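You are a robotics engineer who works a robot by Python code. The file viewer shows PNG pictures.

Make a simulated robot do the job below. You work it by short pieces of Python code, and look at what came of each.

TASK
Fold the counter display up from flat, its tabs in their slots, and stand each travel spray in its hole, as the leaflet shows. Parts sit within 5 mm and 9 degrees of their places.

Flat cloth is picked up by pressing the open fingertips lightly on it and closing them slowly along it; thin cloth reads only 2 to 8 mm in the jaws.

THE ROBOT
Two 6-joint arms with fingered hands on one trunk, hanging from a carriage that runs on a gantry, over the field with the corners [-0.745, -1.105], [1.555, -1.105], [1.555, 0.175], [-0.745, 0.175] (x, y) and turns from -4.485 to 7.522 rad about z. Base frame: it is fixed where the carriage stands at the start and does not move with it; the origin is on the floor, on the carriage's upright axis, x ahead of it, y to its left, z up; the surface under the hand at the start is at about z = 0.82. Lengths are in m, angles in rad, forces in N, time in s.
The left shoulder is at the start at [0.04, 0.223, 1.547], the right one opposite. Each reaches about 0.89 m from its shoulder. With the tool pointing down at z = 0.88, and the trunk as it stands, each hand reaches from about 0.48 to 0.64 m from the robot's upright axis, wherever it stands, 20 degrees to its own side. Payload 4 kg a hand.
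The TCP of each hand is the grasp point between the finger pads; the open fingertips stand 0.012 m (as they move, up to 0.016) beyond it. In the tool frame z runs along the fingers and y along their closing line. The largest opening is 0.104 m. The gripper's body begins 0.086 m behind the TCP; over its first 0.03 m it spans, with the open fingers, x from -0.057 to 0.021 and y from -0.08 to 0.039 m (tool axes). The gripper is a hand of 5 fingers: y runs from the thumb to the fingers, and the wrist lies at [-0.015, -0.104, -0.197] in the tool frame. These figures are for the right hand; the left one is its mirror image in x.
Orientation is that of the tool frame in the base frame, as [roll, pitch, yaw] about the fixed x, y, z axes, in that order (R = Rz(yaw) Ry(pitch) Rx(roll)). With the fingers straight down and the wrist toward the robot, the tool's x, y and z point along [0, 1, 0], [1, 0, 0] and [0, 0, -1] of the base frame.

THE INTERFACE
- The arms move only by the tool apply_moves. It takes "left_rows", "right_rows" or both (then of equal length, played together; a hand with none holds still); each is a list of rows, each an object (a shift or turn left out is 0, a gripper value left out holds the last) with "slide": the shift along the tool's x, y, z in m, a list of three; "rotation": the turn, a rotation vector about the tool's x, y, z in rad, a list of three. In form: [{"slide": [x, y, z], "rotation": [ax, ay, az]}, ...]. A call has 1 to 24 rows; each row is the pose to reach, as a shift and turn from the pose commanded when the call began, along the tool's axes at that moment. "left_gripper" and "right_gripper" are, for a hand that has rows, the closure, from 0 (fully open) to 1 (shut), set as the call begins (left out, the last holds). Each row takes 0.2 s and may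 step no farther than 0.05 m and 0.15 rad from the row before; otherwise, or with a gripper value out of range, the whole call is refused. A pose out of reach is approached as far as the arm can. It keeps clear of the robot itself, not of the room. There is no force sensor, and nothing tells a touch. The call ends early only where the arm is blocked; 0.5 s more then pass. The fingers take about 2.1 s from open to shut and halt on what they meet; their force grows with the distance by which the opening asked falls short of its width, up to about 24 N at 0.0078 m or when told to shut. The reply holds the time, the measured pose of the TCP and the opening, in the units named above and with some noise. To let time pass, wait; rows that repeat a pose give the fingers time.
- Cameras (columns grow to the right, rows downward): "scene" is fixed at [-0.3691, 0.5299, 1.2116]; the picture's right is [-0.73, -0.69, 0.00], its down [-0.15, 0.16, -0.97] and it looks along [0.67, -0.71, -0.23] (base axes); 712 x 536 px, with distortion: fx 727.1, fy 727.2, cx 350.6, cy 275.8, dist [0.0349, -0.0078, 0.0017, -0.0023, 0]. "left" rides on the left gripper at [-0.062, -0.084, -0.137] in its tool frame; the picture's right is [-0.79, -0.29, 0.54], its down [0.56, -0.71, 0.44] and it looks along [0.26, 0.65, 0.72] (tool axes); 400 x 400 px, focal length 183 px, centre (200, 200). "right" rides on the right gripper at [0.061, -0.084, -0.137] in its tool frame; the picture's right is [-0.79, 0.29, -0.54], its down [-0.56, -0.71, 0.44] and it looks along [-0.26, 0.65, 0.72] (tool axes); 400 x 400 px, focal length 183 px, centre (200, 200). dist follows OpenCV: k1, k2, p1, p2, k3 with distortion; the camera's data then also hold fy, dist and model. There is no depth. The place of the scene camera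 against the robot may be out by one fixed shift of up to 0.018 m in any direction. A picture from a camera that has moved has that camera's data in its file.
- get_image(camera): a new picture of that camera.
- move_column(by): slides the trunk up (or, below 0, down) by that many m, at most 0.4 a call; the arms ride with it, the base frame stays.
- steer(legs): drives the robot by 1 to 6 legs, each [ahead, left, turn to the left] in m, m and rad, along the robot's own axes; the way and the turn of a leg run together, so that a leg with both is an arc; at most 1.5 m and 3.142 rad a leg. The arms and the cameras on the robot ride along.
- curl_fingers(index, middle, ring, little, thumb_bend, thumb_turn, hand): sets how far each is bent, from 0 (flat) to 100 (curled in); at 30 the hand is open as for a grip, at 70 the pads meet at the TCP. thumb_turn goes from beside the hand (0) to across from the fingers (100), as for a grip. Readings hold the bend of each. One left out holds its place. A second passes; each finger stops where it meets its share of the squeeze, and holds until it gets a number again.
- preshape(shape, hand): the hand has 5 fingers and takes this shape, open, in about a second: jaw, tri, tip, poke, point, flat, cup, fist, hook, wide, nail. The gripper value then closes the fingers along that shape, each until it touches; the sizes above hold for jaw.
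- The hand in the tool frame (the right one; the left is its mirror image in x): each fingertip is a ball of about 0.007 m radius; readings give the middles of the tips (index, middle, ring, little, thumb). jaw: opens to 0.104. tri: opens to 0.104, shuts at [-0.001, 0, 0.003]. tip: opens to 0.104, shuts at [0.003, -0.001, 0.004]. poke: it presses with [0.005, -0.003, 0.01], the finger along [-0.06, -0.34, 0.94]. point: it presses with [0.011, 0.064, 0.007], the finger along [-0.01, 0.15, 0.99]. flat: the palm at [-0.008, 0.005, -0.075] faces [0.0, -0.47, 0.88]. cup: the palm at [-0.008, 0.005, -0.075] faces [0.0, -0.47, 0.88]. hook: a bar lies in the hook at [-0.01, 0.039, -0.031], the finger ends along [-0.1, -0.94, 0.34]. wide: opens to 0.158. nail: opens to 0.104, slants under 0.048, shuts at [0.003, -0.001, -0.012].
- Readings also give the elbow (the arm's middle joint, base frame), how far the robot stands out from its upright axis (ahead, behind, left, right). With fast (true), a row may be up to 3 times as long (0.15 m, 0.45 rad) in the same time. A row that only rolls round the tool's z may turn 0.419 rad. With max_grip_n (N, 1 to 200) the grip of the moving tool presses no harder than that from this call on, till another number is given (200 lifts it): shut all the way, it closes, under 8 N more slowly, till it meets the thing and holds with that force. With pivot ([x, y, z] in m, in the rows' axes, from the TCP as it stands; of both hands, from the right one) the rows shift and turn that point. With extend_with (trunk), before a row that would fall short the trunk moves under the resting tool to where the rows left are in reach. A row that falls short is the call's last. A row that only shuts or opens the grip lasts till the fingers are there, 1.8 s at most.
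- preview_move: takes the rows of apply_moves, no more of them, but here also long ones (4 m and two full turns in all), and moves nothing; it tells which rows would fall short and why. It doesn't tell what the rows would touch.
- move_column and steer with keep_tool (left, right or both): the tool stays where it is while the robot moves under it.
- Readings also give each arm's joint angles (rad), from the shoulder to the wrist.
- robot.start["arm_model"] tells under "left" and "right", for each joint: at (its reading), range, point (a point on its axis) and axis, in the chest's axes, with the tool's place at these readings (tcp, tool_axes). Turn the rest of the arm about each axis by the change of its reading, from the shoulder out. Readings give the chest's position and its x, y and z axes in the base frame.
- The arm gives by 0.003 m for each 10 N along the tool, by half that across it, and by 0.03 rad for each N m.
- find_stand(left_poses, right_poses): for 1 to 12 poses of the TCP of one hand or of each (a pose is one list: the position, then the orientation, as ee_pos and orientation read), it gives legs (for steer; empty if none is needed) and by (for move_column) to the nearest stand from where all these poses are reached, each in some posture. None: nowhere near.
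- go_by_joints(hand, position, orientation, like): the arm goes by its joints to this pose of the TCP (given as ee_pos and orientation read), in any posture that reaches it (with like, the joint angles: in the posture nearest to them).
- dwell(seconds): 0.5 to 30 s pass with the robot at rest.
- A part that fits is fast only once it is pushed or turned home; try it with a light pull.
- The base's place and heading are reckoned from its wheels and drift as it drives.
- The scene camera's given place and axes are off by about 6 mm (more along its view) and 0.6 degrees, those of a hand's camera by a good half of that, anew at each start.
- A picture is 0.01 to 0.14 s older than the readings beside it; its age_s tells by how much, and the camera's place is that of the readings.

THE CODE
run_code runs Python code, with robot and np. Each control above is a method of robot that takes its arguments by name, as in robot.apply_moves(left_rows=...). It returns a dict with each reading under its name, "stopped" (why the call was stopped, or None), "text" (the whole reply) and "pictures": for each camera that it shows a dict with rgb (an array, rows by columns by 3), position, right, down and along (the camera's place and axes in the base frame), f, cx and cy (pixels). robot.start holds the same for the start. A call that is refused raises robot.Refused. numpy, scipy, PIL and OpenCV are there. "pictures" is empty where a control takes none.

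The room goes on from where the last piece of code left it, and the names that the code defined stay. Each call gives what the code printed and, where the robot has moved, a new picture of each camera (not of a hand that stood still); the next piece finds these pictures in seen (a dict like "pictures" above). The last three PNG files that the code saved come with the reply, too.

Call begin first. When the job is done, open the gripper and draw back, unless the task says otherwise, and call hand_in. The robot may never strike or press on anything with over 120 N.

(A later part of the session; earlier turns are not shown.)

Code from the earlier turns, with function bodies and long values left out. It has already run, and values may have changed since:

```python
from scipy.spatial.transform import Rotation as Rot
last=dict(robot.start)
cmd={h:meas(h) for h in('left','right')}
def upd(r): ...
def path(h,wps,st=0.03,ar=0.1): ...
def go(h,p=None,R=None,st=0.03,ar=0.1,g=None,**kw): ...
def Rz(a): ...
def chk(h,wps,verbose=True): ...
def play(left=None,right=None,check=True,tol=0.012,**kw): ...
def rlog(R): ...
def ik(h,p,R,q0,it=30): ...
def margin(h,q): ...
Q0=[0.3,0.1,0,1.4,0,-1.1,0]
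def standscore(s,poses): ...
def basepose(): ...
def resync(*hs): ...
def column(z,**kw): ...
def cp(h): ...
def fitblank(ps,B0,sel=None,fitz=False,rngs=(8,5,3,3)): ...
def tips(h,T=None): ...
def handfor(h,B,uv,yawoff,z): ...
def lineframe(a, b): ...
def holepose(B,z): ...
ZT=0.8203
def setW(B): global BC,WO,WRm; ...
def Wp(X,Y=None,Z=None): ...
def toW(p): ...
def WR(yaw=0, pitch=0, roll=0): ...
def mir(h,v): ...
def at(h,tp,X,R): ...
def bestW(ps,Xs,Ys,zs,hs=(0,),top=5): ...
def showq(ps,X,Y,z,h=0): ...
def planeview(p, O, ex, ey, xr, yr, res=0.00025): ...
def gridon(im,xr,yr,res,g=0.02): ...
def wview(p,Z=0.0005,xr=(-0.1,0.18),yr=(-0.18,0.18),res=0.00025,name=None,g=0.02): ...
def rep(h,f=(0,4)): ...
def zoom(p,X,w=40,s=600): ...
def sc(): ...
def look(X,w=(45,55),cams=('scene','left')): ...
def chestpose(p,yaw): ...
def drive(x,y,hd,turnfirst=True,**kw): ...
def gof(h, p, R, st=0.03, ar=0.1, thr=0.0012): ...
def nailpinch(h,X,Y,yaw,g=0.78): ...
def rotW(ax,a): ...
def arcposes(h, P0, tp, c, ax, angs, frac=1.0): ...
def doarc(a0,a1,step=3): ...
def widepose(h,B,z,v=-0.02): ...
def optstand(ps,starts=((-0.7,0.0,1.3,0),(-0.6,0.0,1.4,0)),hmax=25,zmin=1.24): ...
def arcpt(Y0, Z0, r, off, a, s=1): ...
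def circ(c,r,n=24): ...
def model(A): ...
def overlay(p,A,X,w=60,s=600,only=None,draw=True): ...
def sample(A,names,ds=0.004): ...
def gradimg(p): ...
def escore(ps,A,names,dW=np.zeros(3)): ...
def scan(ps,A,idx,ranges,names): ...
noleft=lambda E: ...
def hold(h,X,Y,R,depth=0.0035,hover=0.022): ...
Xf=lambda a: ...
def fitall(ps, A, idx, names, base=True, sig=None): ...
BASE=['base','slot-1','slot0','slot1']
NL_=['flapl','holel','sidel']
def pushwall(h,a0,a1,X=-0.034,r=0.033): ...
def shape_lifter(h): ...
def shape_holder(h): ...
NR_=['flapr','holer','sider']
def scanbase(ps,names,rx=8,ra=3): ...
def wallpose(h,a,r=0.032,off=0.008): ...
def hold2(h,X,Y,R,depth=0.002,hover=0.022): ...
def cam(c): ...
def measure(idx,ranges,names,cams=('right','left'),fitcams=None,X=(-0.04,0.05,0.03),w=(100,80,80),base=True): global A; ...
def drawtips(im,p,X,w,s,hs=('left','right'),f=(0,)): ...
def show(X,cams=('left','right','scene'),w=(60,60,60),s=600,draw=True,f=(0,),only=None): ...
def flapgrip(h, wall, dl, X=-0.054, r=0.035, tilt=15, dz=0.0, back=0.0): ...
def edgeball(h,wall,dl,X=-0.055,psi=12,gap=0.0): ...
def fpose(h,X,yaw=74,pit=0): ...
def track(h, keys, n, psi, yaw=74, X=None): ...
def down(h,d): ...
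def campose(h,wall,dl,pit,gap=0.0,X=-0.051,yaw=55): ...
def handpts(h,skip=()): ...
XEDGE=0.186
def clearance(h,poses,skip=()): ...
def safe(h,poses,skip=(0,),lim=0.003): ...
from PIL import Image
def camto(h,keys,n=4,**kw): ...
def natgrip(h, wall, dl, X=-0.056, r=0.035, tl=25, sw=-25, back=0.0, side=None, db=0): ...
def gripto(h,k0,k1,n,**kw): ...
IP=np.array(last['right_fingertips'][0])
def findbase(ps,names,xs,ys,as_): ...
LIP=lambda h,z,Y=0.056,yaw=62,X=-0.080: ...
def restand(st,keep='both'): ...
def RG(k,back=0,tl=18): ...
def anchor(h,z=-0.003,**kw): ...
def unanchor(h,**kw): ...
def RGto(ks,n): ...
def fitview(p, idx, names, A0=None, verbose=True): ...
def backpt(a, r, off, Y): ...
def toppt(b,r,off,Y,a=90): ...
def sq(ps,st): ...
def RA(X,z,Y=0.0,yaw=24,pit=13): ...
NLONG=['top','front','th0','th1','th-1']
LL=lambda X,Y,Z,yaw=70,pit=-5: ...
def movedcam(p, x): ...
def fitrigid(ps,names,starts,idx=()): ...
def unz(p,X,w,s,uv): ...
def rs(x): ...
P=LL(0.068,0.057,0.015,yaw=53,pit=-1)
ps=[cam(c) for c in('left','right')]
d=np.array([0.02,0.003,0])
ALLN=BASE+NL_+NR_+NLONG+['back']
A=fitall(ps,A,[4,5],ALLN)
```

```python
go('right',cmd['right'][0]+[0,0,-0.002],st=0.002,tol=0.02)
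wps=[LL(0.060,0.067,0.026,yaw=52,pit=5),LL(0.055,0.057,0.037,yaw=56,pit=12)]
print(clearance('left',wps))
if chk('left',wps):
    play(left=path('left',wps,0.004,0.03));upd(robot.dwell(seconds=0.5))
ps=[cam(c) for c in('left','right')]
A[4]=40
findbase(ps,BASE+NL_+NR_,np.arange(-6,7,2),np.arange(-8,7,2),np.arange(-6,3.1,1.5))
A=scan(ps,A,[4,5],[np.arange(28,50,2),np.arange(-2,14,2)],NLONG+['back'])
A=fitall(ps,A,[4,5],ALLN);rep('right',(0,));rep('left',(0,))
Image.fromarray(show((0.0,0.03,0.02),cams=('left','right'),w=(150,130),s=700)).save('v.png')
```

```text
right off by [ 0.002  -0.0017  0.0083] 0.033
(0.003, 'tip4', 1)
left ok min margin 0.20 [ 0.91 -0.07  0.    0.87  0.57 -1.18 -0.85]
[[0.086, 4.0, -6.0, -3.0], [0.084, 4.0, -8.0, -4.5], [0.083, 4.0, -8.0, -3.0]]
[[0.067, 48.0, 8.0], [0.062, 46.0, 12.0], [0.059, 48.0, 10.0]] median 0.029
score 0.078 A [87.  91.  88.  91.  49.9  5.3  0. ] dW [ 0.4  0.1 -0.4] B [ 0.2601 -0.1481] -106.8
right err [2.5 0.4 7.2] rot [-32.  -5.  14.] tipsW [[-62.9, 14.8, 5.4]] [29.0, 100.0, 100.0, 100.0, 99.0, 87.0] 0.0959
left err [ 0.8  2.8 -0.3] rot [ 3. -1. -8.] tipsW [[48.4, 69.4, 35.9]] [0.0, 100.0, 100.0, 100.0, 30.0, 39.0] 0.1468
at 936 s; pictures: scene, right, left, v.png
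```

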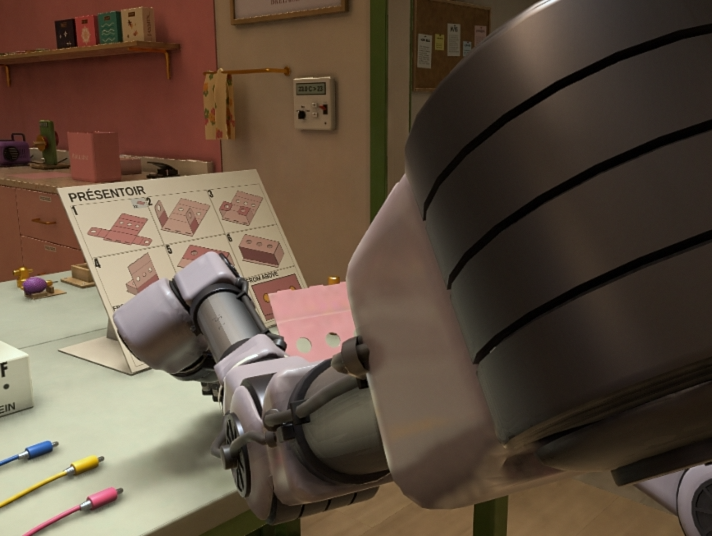

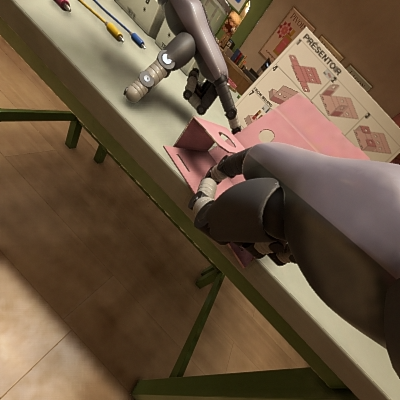

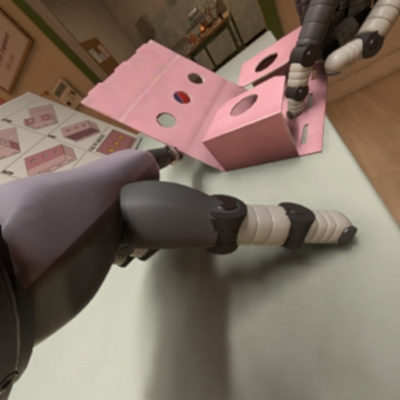

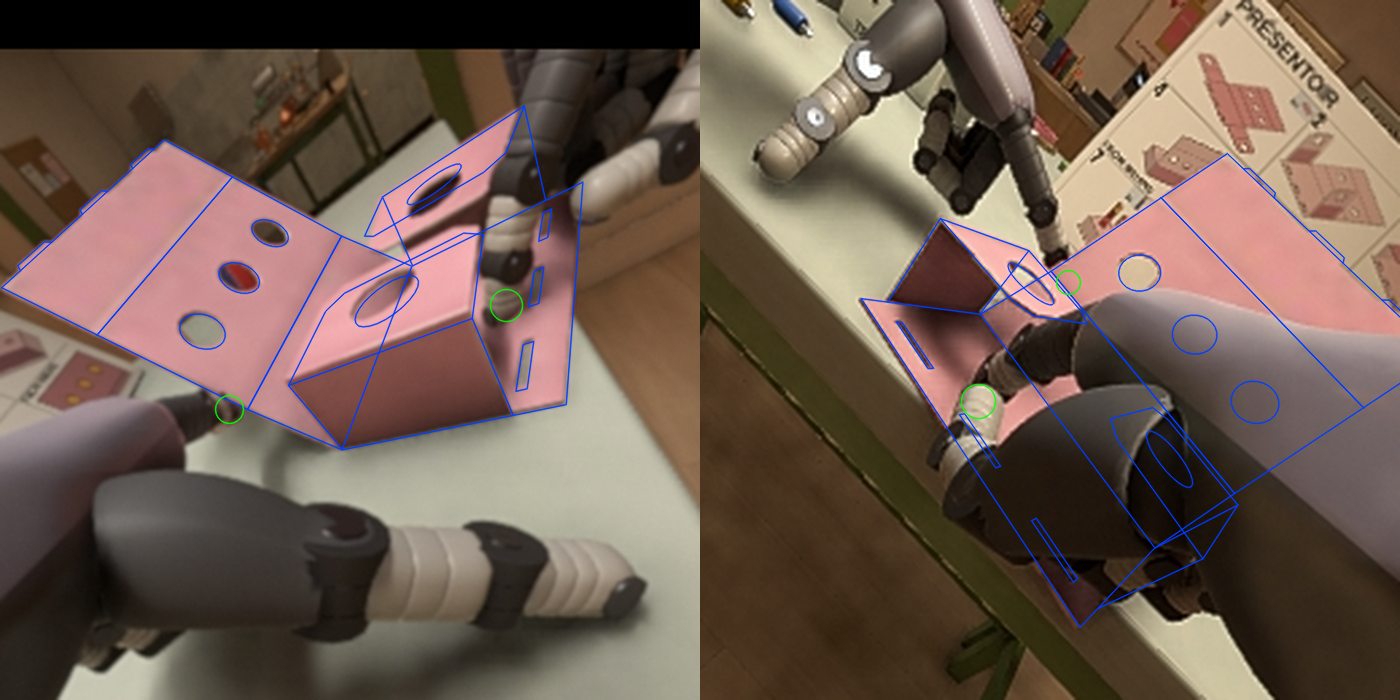

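```python
upd(robot.dwell(seconds=5))
upd(robot.curl_fingers(hand='left',thumb_turn=28));print(last['left_bend'],last['left_fingertips'][4])
def track(dx=8,dy=8,da=(-3,9),rb=None,rt=(-2,16)):
    global A
    ps=[cam(c) for c in('left','right')]
    findbase(ps,BASE+NL_+NR_,np.arange(-dx,dx+1,2),np.arange(-dy,dy+1,2),np.arange(da[0],da[1]+.1,1.5))
    if rb: A=scan(ps,A,[4,5],[np.arange(rb[0],rb[1],2),np.arange(rt[0],rt[1],2)],NLONG+['back'])
    A=fitall(ps,A,[4,5],ALLN);rep('right',(0,));rep('left',(0,))
wps=[LL(0.036,0.066,0.041,yaw=66,pit=14)]
print(clearance('left',wps))
if chk('left',wps):
    play(left=path('left',wps,0.003,0.03));upd(robot.dwell(seconds=0.5))
track(rb=(46,76))
Image.fromarray(show((0.0,0.03,0.04),cams=('left','right'),w=(150,150),s=700)).save('v.png')
```

```text
[0.0, 100.0, 100.0, 100.0, 30.0, 27.0] [-0.0937, -0.0458, -0.0443]
(0.0092, 'pip1', 0)
left FAIL at [ 0.3181 -0.0067  0.8148] min margin -0.15 [ 1.26 -0.    0.    0.2   0.86 -1.1  -1.33]
[[0.087, 0.0, 0.0, 1.5], [0.087, 0.0, 2.0, 1.5], [0.086, 2.0, 2.0, 3.0]]
[[0.061, 60.0, 6.0], [0.06, 62.0, 2.0], [0.059, 58.0, 8.0]] median 0.034
score 0.076 A [87.  91.  88.  91.  61.6  3.1  0. ] dW [ 0.3  0.9 -0.4] B [ 0.2606 -0.1473] -105.7
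right err [4.1 0.7 7.1] rot [-27.   1.   4.] tipsW [[-62.7, 15.7, 4.5]] [29.0, 100.0, 100.0, 100.0, 99.0, 87.0] 0.096
left err [-0.1 -1.3 -1.3] rot [ 2. -2. -3.] tipsW [[48.6, 61.7, 39.9]] [0.0, 100.0, 100.0, 100.0, 30.0, 27.0] 0.1497
at 944 s; pictures: scene, left, v.png
```

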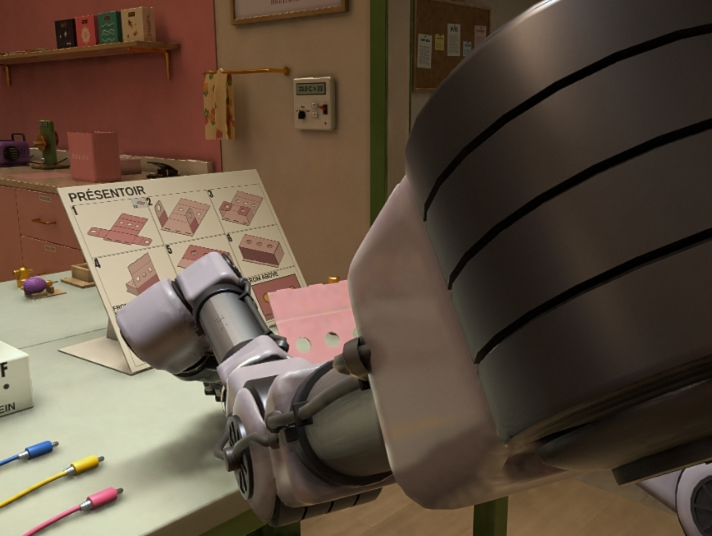

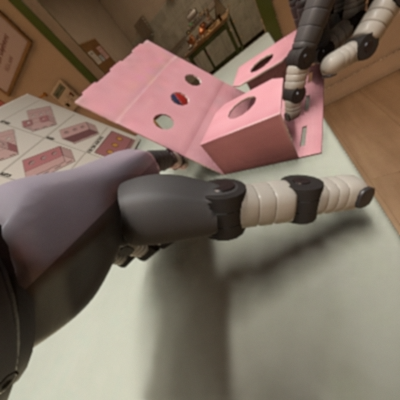

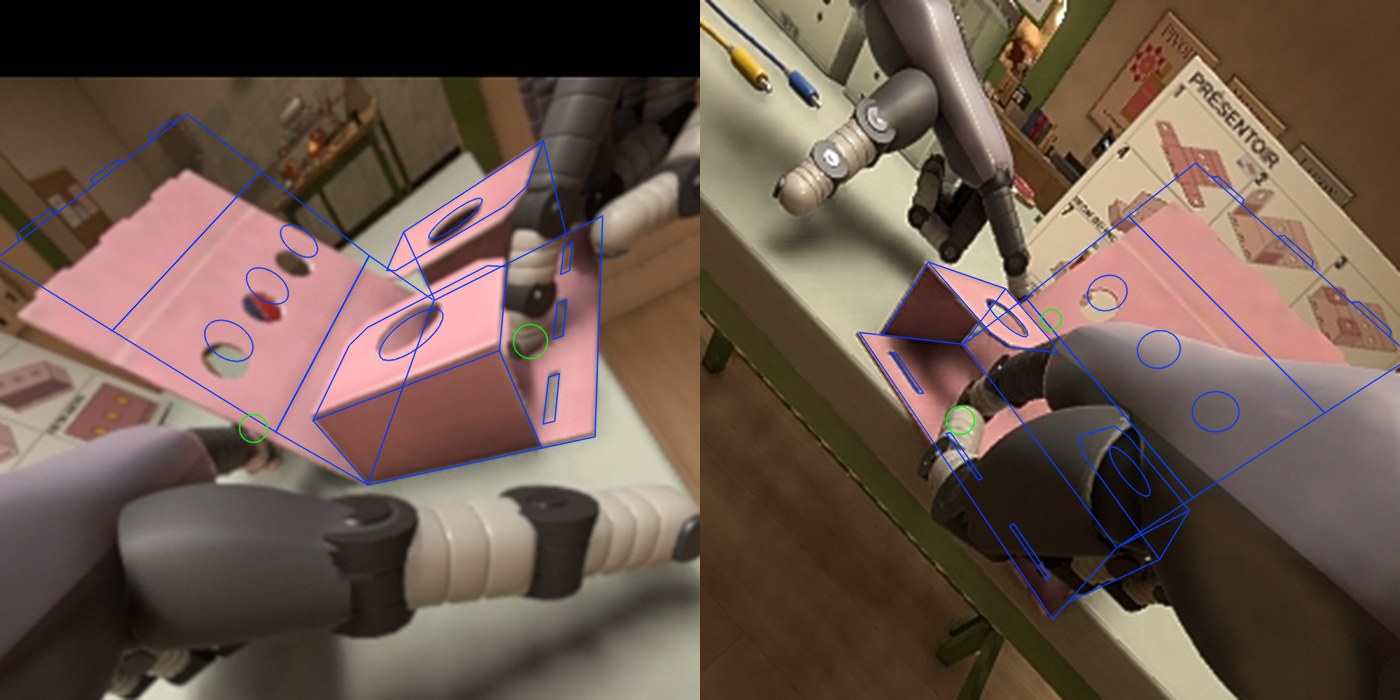

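```python
upd(robot.dwell(seconds=8));print(last['left_bend'],last['left_fingertips'][0])
A[4],A[5]=49,5
P0=cmd['left']
go('left',P0[0]+WRm@np.array([0.008,0.004,-0.006]),st=0.004)
go('left',P0[0]+WRm@np.array([-0.005,0.05,0.0]),st=0.01)
go('left',*LL(-0.02,0.13,0.09,yaw=45,pit=0))
for i in range(2): upd(robot.curl_fingers(hand='left',thumb_turn=98))
track(rb=(14,44),rt=(-4,8))
Image.fromarray(show((0.0,0.0,0.04),cams=('left','right'),w=(150,150),s=700)).save('v.png')
```

```text
[3.0, 100.0, 100.0, 100.0, 30.0, 27.0] [-0.0142, 0.0914, -0.0197]
[[0.094, -2.0, 0.0, -1.5], [0.093, -2.0, 0.0, 0.0], [0.092, -2.0, 2.0, 1.5]]
[[0.056, 36.0, 6.0], [0.054, 38.0, 4.0], [0.052, 38.0, 2.0]] median 0.032
score 0.080 A [87.  91.  88.  91.  36.1  7.3  0. ] dW [0.5 1.1 1.6] B [ 0.2595 -0.1459] -105.6
right err [4.  1.  7.4] rot [-27.   1.  -1.] tipsW [[-60.8, 15.3, 4.5]] [29.0, 100.0, 100.0, 100.0, 99.0, 87.0] 0.0959
left err [-2.9 -1.  -0.2] rot [-5.  1. -0.] tipsW [[-20.6, 127.7, 91.4]] [0.0, 100.0, 100.0, 100.0, 31.0, 93.0] 0.1448
at 960 s; pictures: scene, left, v.png
```

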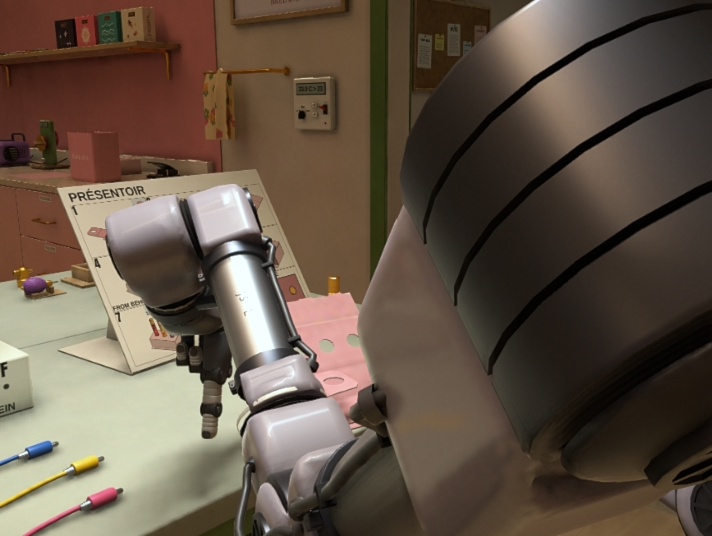

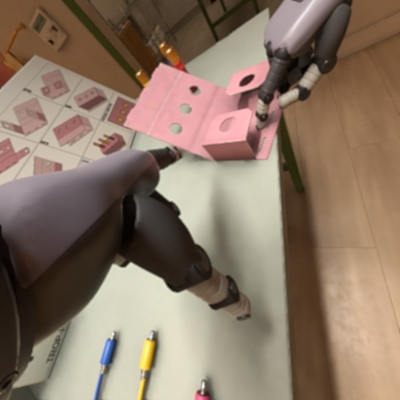

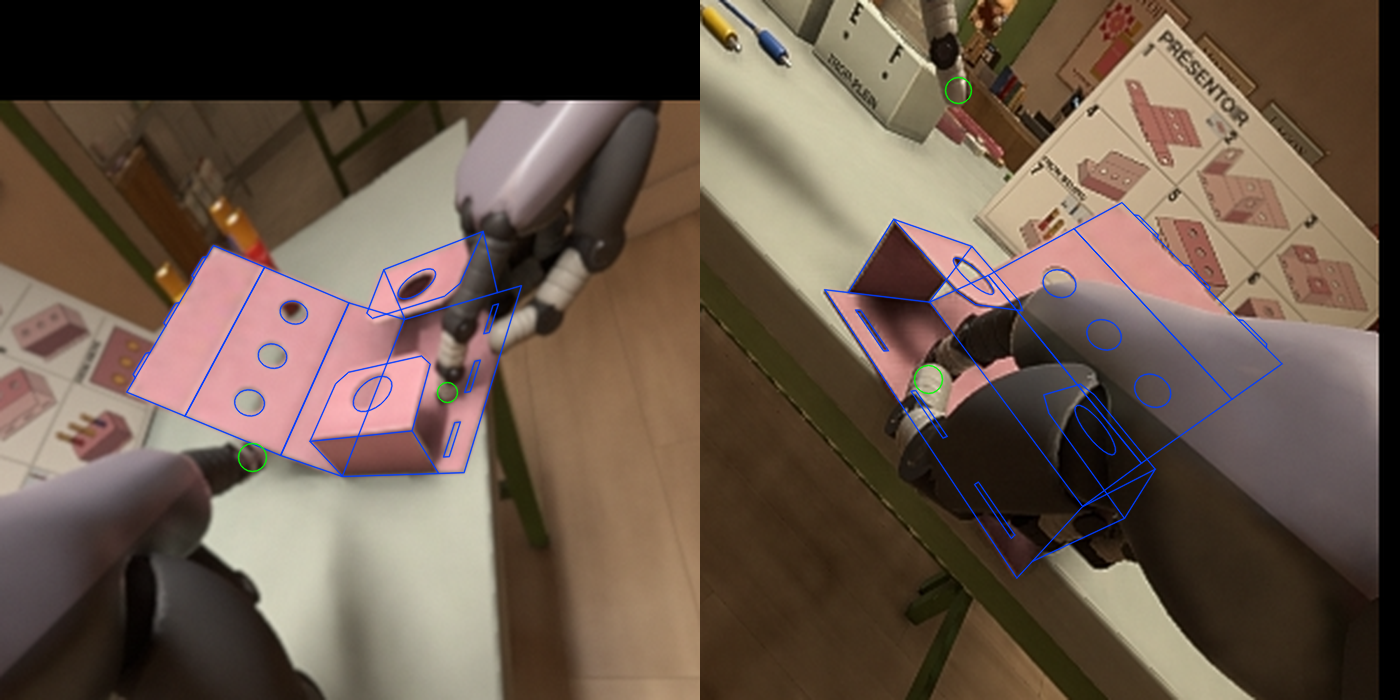

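```python
def tipW(h,P=None):
    p,R=P or cmd[h];return toW(p+R@mir(h,IP))
def yawof(h):
    y=WRm.T@cmd[h][1][:,1];return np.degrees(np.arctan2(y[1],y[0]))
print(tipW('right'),yawof('right'))
t=tipW('right');ta=toW(tips('right'))[0]
go('right',*RA(ta[0]-0.001,0.002,Y=ta[1]-0.001,yaw=yawof('right')+8,pit=11),st=0.003,ar=0.04,tol=0.02);rep('right',(0,))
P=cmd['right'];d=np.array([0.036,0.0,0])
if chk('right',[(P[0]+d,None)]):
    go('right',P[0]+d,st=0.004,tol=0.02);upd(robot.dwell(seconds=0.5))
    setW([BC[0]+0.033,BC[1],BC[2],BC[3]])
upd(robot.preshape(shape='point',hand='left'))
track(da=(-4.5,4.5))
Image.fromarray(show((0.0,0.0,0.04),cams=('left','right'),w=(150,150),s=700)).save('v.png')
```

```text
[-0.0651  0.0155 -0.003 ] 35.68179422884364
right off by [ 0.0013 -0.0006  0.0049] 0.014
right err [ 0.8 -0.2  5.5] rot [-14.   0.   2.] tipsW [[-59.9, 13.4, 7.4]] [29.0, 100.0, 100.0, 100.0, 99.0, 87.0] 0.0
right ok min margin 0.09 [ 0.72 -0.2   0.    1.19  0.42 -1.3  -0.77]
right off by [ 0.0005 -0.0003  0.0053] 0.011
[[0.076, 0.0, 4.0, 4.5], [0.074, -2.0, 4.0, 4.5], [0.074, 0.0, 6.0, 4.5]]
score 0.078 A [87.  91.  88.  91.  34.5  9.2  0. ] dW [3.  6.3 7. ] B [ 0.2978 -0.1364] -94.1
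right err [-0.6 -0.3  3.9] rot [-8.  3. -3.] tipsW [[-59.1, 15.8, 5.5]] [29.0, 100.0, 100.0, 100.0, 99.0, 87.0] 0.0002
left err [-4.  -0.9 -0.5] rot [-2.  0.  1.] tipsW [[-49.6, 149.5, 63.8]] [28.0, 100.0, 100.0, 100.0, 96.0, 88.0] 0.0
at 965 s; pictures: scene, right, left, v.png
```

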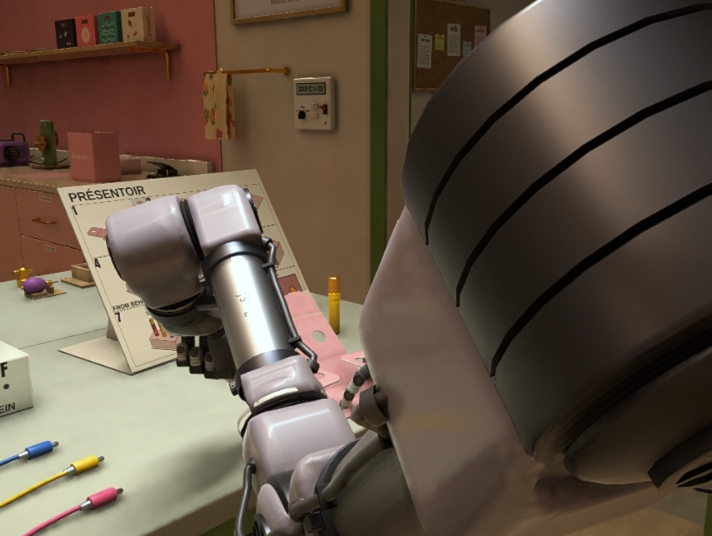

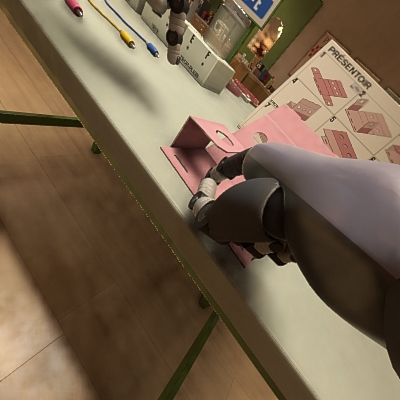

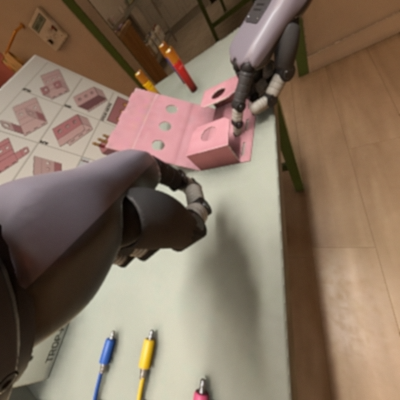

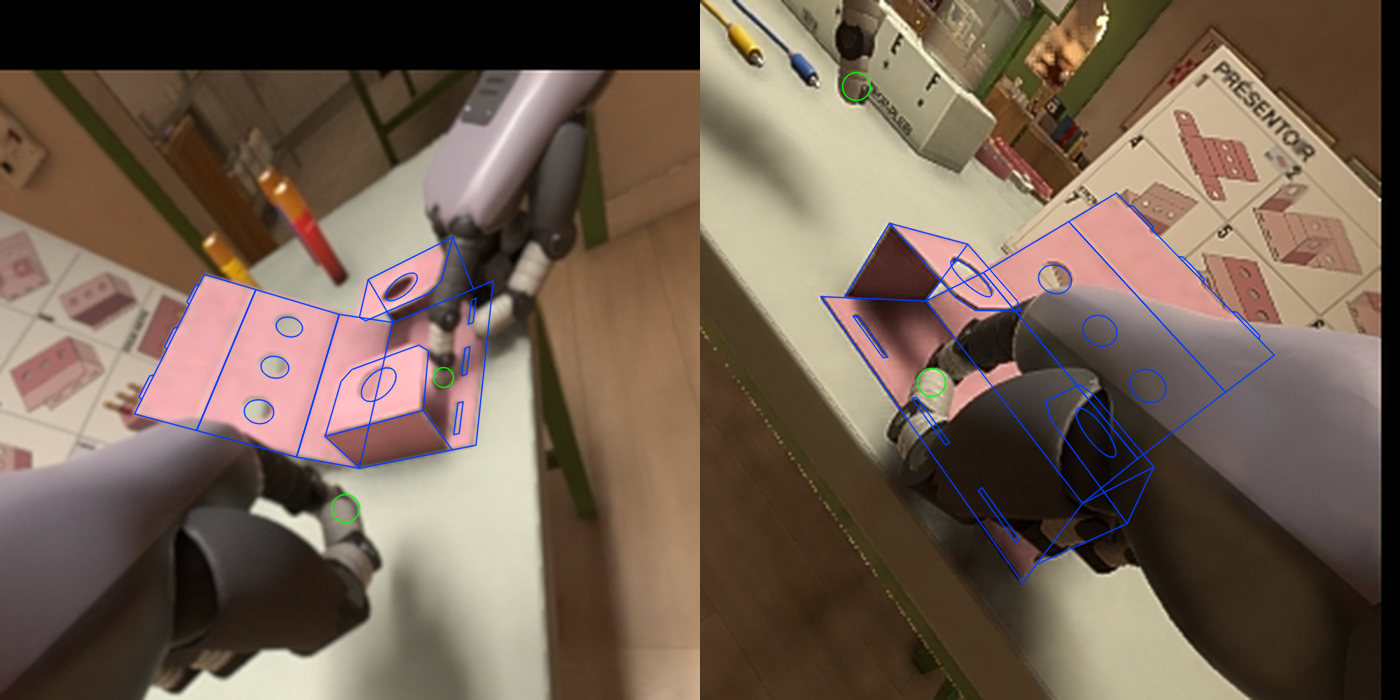

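```python
def twist(h,dang,d,st=0.003):
    p,R=cmd[h];c=p+R@mir(h,IP);R2=Rz(dang)@R;c2=c+np.array(d)
    n=int(max(abs(dang)/2.0,np.linalg.norm(d)/st))+1
    return [((c+np.array(d)*t)-(Rz(dang*t)@R)@mir(h,IP),Rz(dang*t)@R) for t in np.linspace(0,1,n+1)[1:]]
ps_=twist('right',22,[0.006,0.025,0])
if chk('right',ps_[::3]):
    c=tips('right')[0];play(right=ps_,tol=0.02);upd(robot.dwell(seconds=0.5))
    o=c+np.array([0.006,0.025,0])+Rz(20)@(WO-c);setW([o[0],o[1],BC[2]+np.radians(20),BC[3]])
track(dx=10,dy=12,da=(-12,6))
Image.fromarray(show((0.0,0.0,0.04),cams=('left','right'),w=(150,150),s=700)).save('v.png')
```

```text
right ok min margin 0.10 [ 0.98 -0.15  0.    0.75  0.65 -1.33 -1.11]
right off by [ 0.0026 -0.0021  0.0034] 0.011
[[0.104, 4.0, -4.0, -1.5], [0.101, 4.0, -4.0, 0.0], [0.1, 4.0, -2.0, 0.0]]
score 0.078 A [87.  91.  88.  91.  38.8  2.7  0. ] dW [-0.2  0.4  0.6] B [ 0.3117 -0.0928] -75.0
right err [ 1.5 -1.6  4.1] rot [-7. -1.  5.] tipsW [[-60.4, 16.8, 5.6]] [29.0, 100.0, 100.0, 100.0, 99.0, 87.0] 0.0961
left err [-3.5  0.3 -0.1] rot [-3.  1.  1.] tipsW [[-22.8, 120.3, 62.4]] [29.0, 100.0, 100.0, 100.0, 99.0, 88.0] 0.0
at 969 s; pictures: scene, right, v.png
```

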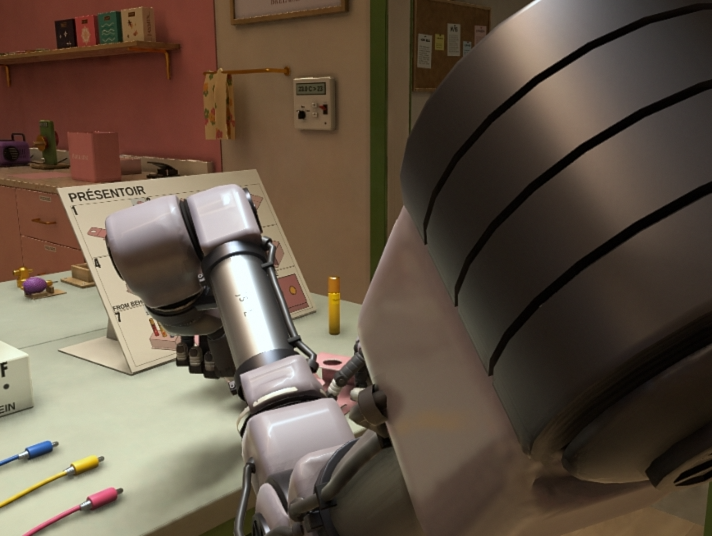

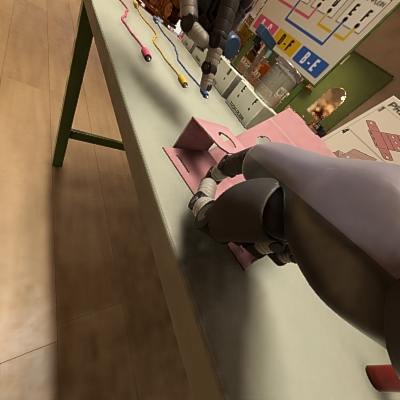

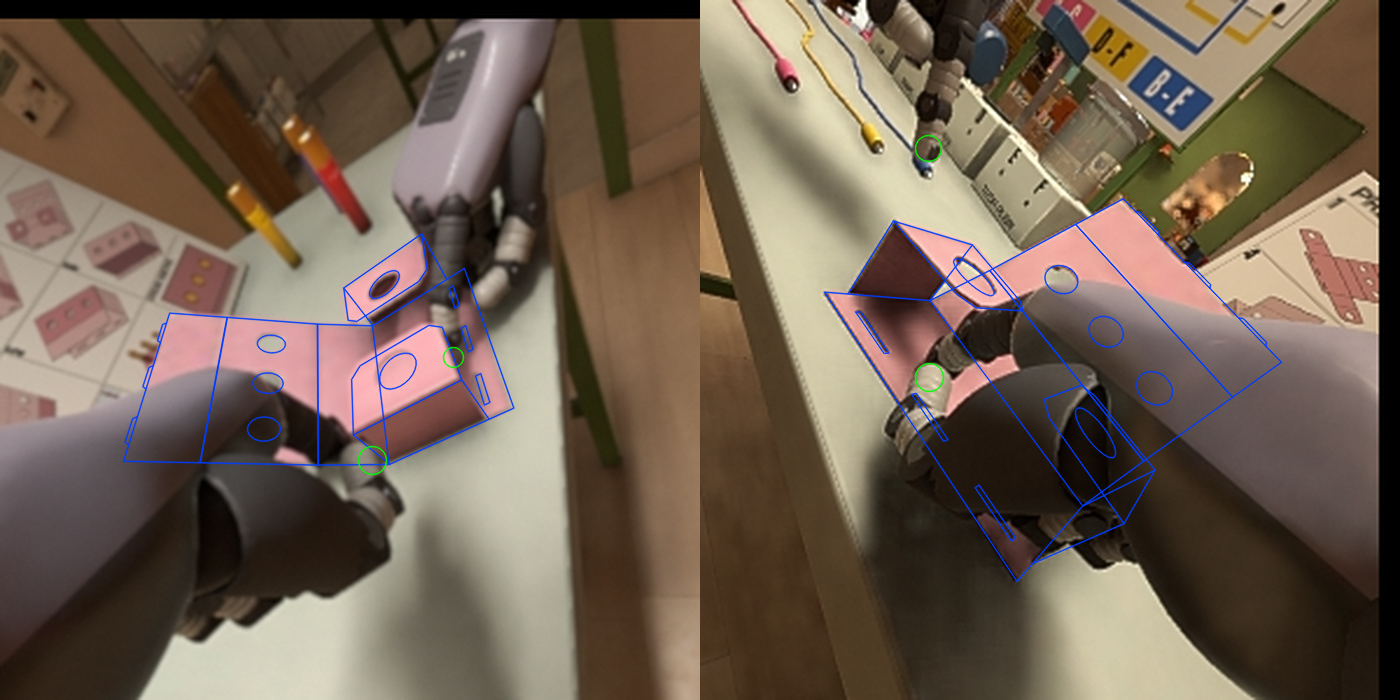

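```python
I14=np.array([0.0127,0.080,-0.009])
def LT(a,dl,r=0.05,off=0.009,Y=0.04,yaw=92,pit=26):
    return at('left',I14,toppt(a+dl,r,off,Y,a),WR(-yaw,pit))
keysT=[(38,4),(60,10),(88,14),(90,40),(90,68)]
psl=[LT(38,4,off=0.022,Y=0.11),LT(38,4,off=0.022)]+[LT(*k) for k in keysT]
print([toW(p+R@mir('left',I14)).round(3).tolist() for p,R in psl])
st=optstand({'left':psl,'right':[cmd['right'],RA(-0.13,0.03,yaw=30,pit=11)]},starts=((-0.64,0.3,1.2,-30),(-0.6,0.2,1.3,-22)),hmax=45,zmin=1.17)
sq({'left':psl,'right':[cmd['right']]},st)
```

```text
[[0.089, 0.11, 0.047], [0.089, 0.04, 0.047], [0.08, 0.04, 0.057], [0.049, 0.04, 0.086], [0.0, 0.04, 0.099], [-0.025, 0.04, 0.092], [-0.043, 0.04, 0.075]]
margin 0.18 W [-0.582  0.427  1.174 -0.375] stand [ -0.361   0.169   1.174 -22.481]
left [ 0.75  0.22  0.    1.08  1.12 -1.27 -1.07] 0.000 m 0.38
left [ 0.93  0.1   0.    0.77  1.04 -1.16 -1.18] 0.000 m 0.19
left [ 0.88  0.1   0.    0.9   1.01 -1.2  -1.1 ] 0.000 m 0.27
left [ 0.77  0.07  0.    1.19  0.93 -1.28 -0.93] 0.000 m 0.37
left [ 0.64  0.    0.    1.46  0.84 -1.35 -0.8 ] 0.000 m 0.29
left [ 0.58 -0.04  0.    1.55  0.79 -1.37 -0.78] 0.000 m 0.23
left [ 0.52 -0.07  0.    1.59  0.77 -1.36 -0.8 ] 0.000 m 0.18
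right [ 0.8  -0.11  0.    1.07  0.69 -1.52 -1.1 ] 0.000 m 0.19
at 969 s; pictures: none, as the robot has not moved
```

```python
AM=robot.start['arm_model']
def armpts(h,q):
    m=AM[h];pts=[np.array(p,float) for p in m['point']];R=np.eye(3);t=np.zeros(3);out=[]
    for i in range(7):
        ax=np.array(m['axis'][i],float);out.append(R@pts[i]+t)
        if np.linalg.norm(ax)>0:
            Ri=Rot.from_rotvec(ax/np.linalg.norm(ax)*(q[i]-m['at'][i])).as_matrix()
            t=R@(pts[i]-Ri@pts[i])+t;R=R@Ri
    return np.array(out)
def armclear(h,poses,st):
    c=np.array(st[:3]);C_=Rz(st[3]);q=Q0;best=(9,)
    for k,(p,R) in enumerate(poses):
        q,e=ik(h,C_.T@(p-c),C_.T@R,q);P=armpts(h,q)@C_.T+c
        for nm,X,r in[('elbow',P[3],0.075),('fore1',P[4],0.06),('fore2',(P[4]+P[5])/2,0.045),('wrist',P[5],0.06),('wrist2',P[6],0.06)]:
            dx=max(XEDGE-X[0],0);dz=X[2]-ZT;d=(np.hypot(dx,dz) if dz>0 else dx)-r
            if d<best[0]: best=(round(d,3),nm,k,X.round(3))
    return best
curst=lambda:(*last['chest position'],np.degrees(basepose()[2]))
print(armpts('left',last['left_joint angles'])[3]@Rz(curst()[3]).T+curst()[:3],last['left_elbow'])
print(armclear('left',psl,st),armclear('right',[cmd['right']],st))
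for z in(1.22,1.26):
    s2=(st[0]+0.01,st[1],z,st[3]);print(z,standscore(s2,{'left':psl,'right':[cmd['right']]}),armclear('left',psl,s2))
```

```text
[-0.0754  0.2264  0.9339] [-0.0761, 0.2289, 0.9356]
(np.float64(0.051), 'wrist2', 1, array([0.37 , 0.169, 0.931])) (np.float64(0.068), 'wrist2', 0, array([ 0.164, -0.231,  0.946]))
1.22 0.11911270477448542 (np.float64(0.051), 'wrist2', 1, array([0.369, 0.169, 0.931]))
1.26 -1.009247064646117 (np.float64(0.051), 'wrist2', 0, array([0.351, 0.237, 0.931]))
at 969 s; pictures: none, as the robot has not moved
```

```python
cr=cmd['right']
x0,y0,h0=basepose();d=Rz(-np.degrees(h0))@np.array([-0.366-x0,0.164-y0,0])
r=upd(robot.steer(legs=[[float(d[0]),float(d[1]),0]],keep_tool='both'));print(r.get('stopped'),np.round(basepose(),3))
resync('left');rep('right',(0,))
go('left',*at('left',IP,[-0.01,0.15,0.08],WR(-70,10)))
for i in range(3): upd(robot.curl_fingers(hand='left',index=14,thumb_bend=30,thumb_turn=30))
print(last['left_bend'],last['left_fingertips'][0]);rep('right',(0,))
track(da=(-3,3))
P=LT(38,4,off=0.022,Y=0.115);print(clearance('left',[P]));chk('left',[P])
gof('left',*P)
Image.fromarray(show((0.03,0.0,0.04),cams=('left','right'),w=(150,150),s=700)).save('v.png')
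```

```text
None [-0.366  0.164 -0.379]
right err [ 3.2 -1.6  3.7] rot [-10.   0.  -1.] tipsW [[-59.1, 18.2, 5.8]] [28.0, 100.0, 100.0, 100.0, 99.0, 87.0] 0.0
left off by [0.004  0.0007 0.0015] 0.006
[14.0, 100.0, 100.0, 100.0, 30.0, 29.0] [-0.013, 0.0801, -0.0092]
right err [ 2.1 -1.4  5.7] rot [-15.   1.  -2.] tipsW [[-60.4, 18.0, 8.1]] [29.0, 100.0, 100.0, 100.0, 99.0, 87.0] 0.0
[[0.108, 2.0, 2.0, 0.0], [0.107, 2.0, 2.0, 1.5], [0.104, 2.0, 0.0, 0.0]]
score 0.084 A [87.  91.  88.  91.  39.   3.1  0. ] dW [-0.5 -0.1  0.6] B [ 0.3127 -0.0906] -74.4
right err [ 2.1 -1.4  5.7] rot [-15.   1.  -2.] tipsW [[-61.7, 16.7, 8.1]] [29.0, 100.0, 100.0, 100.0, 99.0, 87.0] 0.0
left err [ 4.  -2.9  1.7] rot [-0. -1.  1.] tipsW [[-1.5, 130.0, 92.8]] [14.0, 100.0, 100.0, 100.0, 30.0, 29.0] 0.138
(0.0078, 'thumbmcp', 0)
left ok min margin 0.26 [ 0.76  0.23  0.    1.08  1.13 -1.28 -1.08]
left off by [0.0032 0.0014 0.0037] 0.007
at 979 s; pictures: scene, right, left, v.png
```

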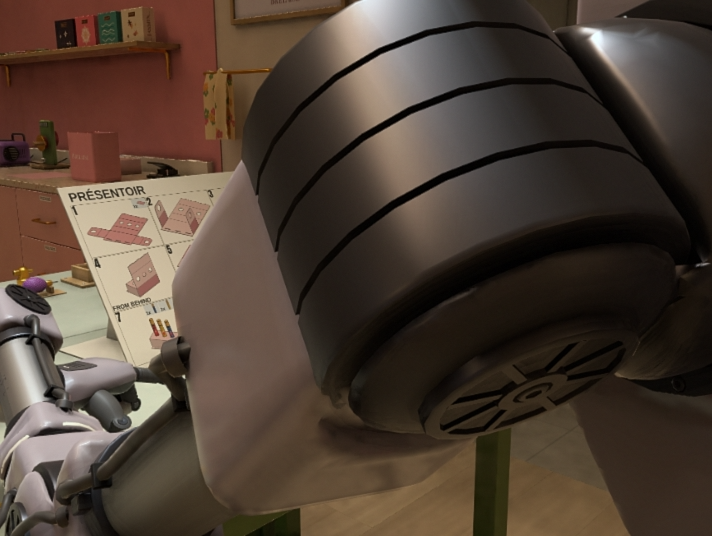

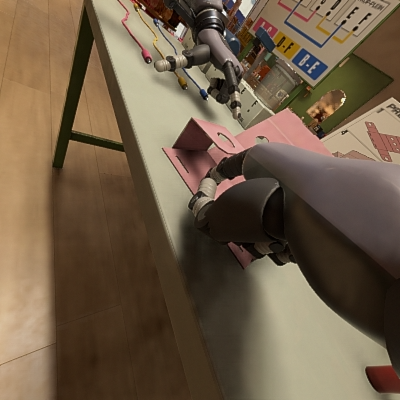

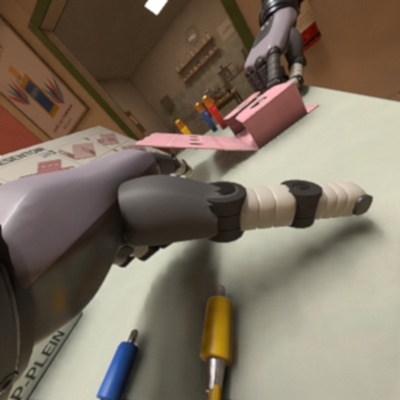

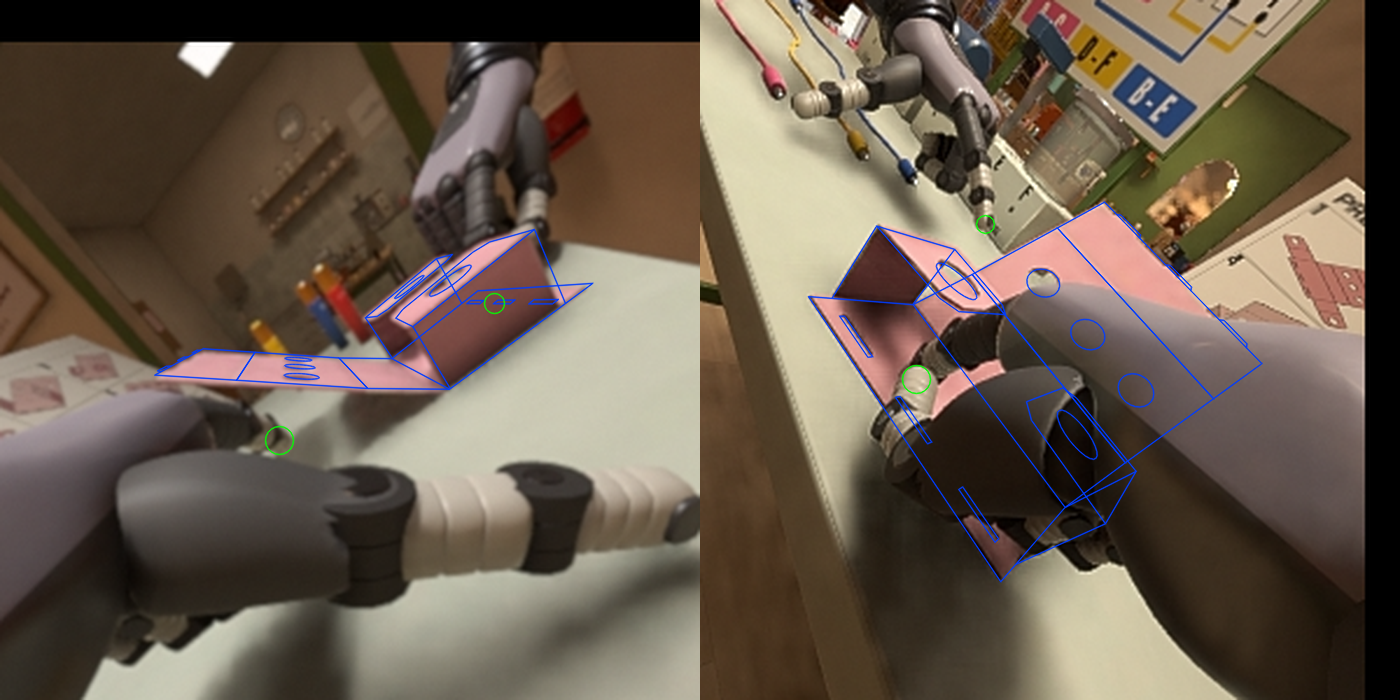

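```python
go('right',cmd['right'][0]+[0,0,-0.004],st=0.002,tol=0.02)
go('left',*LT(38,4,off=0.022,Y=0.042),st=0.012)
def LTto(ks,n,**kw):
    out=[]
    for k0,k1 in zip(ks[:-1],ks[1:]):
        for t in np.linspace(0,1,n+1)[1:]:
            k=np.array(k0,float)*(1-t)+np.array(k1,float)*t;out.append(LT(k[0],k[1],off=k[2],**kw))
    return out
play(left=safe('left',LTto([(38,4,0.022),(62,10,0.015),(86,16,0.011)],7,Y=0.042)));upd(robot.dwell(seconds=0.5))
A[4],A[5]=86,16
track(da=(-3,9),rb=(74,93),rt=(6,32))
Image.fromarray(show((0.0,0.0,0.06),cams=('left','right'),w=(150,160),s=700)).save('v.png')
```

```text
right off by [ 0.0039 -0.0023  0.0087] 0.022
[[0.092, 0.0, -2.0, 0.0], [0.091, 2.0, -2.0, 0.0], [0.09, 2.0, -2.0, -1.5]]
[[0.076, 88.0, 10.0], [0.075, 86.0, 12.0], [0.075, 84.0, 16.0]] median 0.060
score 0.085 A [87.  91.  88.  91.  87.9 10.6  0. ] dW [ 0.9 -0.4 -0.3] B [ 0.3142 -0.0926] -74.8
right err [ 4.  -3.1  7.8] rot [-26.   0.  -0.] tipsW [[-60.4, 17.0, 7.6]] [29.0, 100.0, 100.0, 100.0, 99.0, 87.0] 0.0959
left err [ 0.  -1.5  0.7] rot [-2.  4. -5.] tipsW [[2.3, 40.2, 105.1]] [9.0, 100.0, 100.0, 100.0, 30.0, 29.0] 0.1404
at 986 s; pictures: scene, right, left, v.png
```

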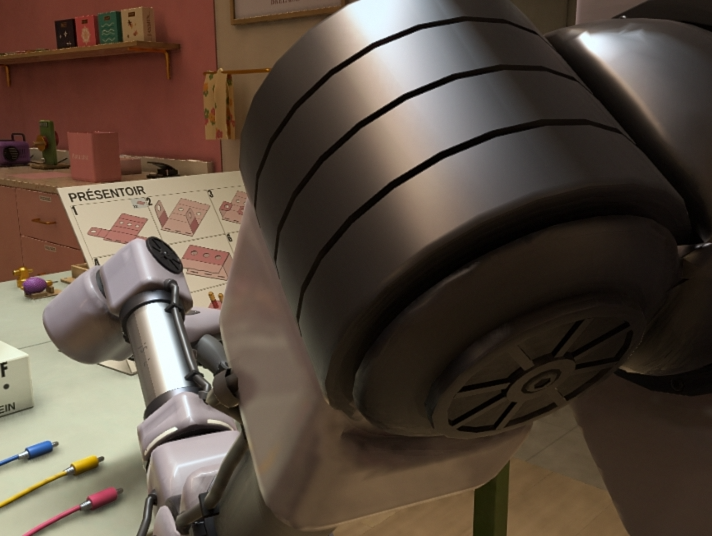

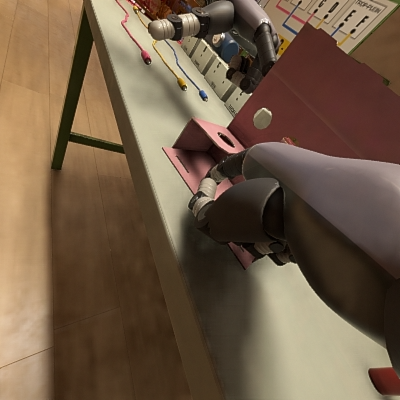

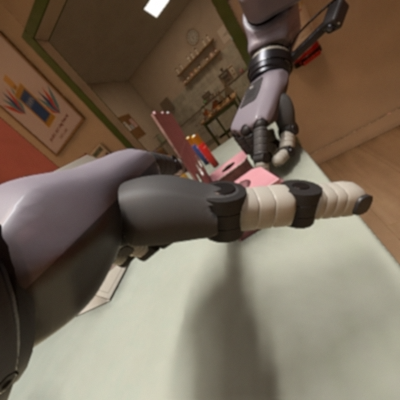

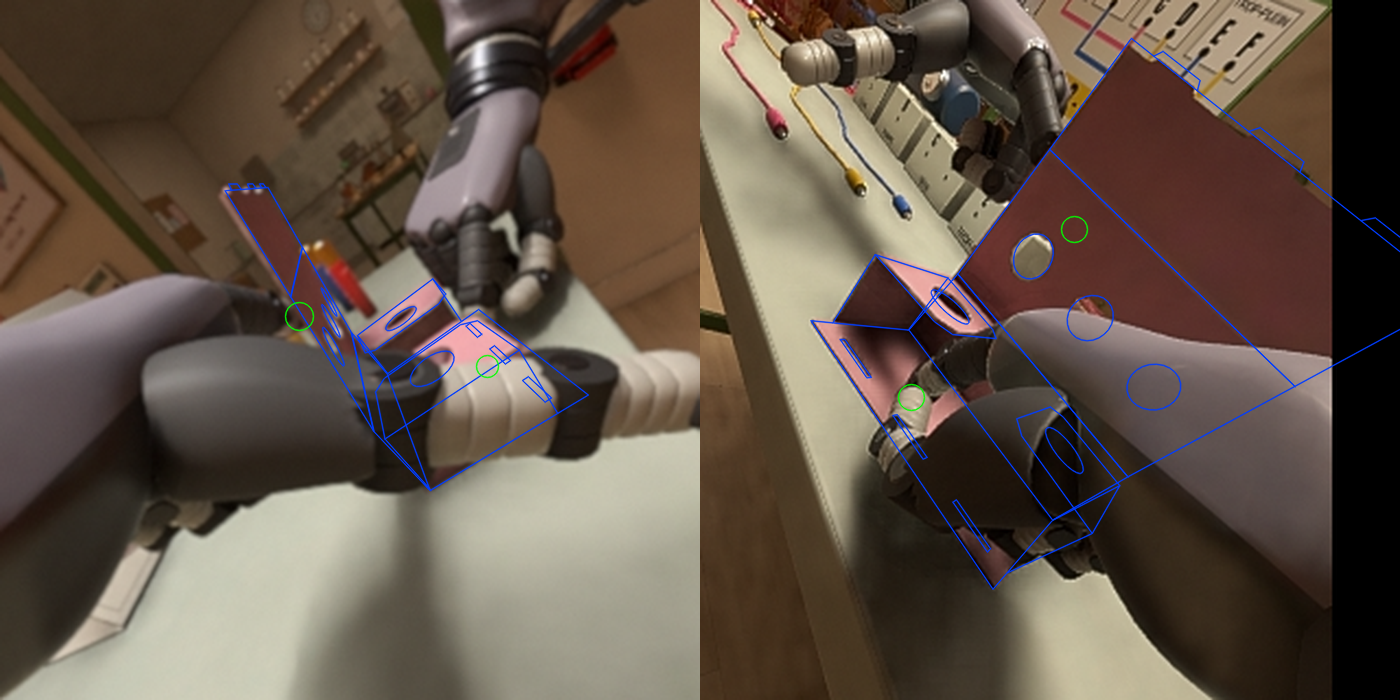

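```python
upd(robot.dwell(seconds=5))
upd(robot.curl_fingers(hand='left',index=15))
play(left=safe('left',LTto([(86,16,0.011),(90,30,0.010),(90,46,0.009)],4,Y=0.042)));upd(robot.dwell(seconds=0.5))
A[4],A[5]=90,44
ps=[cam(c) for c in('left','right')]
A=scan(ps,A,[4,5],[np.arange(84,95,2),np.arange(28,56,2)],NLONG+['back']);rep('right',(0,));rep('left',(0,))
Image.fromarray(show((-0.03,0.0,0.06),cams=('left','right'),w=(150,160),s=700)).save('v.png')
```

```text
[[0.074, 92.0, 38.0], [0.069, 94.0, 36.0], [0.068, 90.0, 40.0]] median 0.044
right err [ 4.1 -3.1  7.8] rot [-26.   0.  -0.] tipsW [[-60.6, 15.8, 6.5]] [29.0, 100.0, 100.0, 100.0, 99.0, 87.0] 0.0
left err [ 0.1 -1.6 -1.2] rot [-4.  3. -6.] tipsW [[-30.8, 37.6, 95.1]] [9.0, 100.0, 100.0, 100.0, 30.0, 29.0] 0.1415
at 995 s; pictures: scene, right, left, v.png
```

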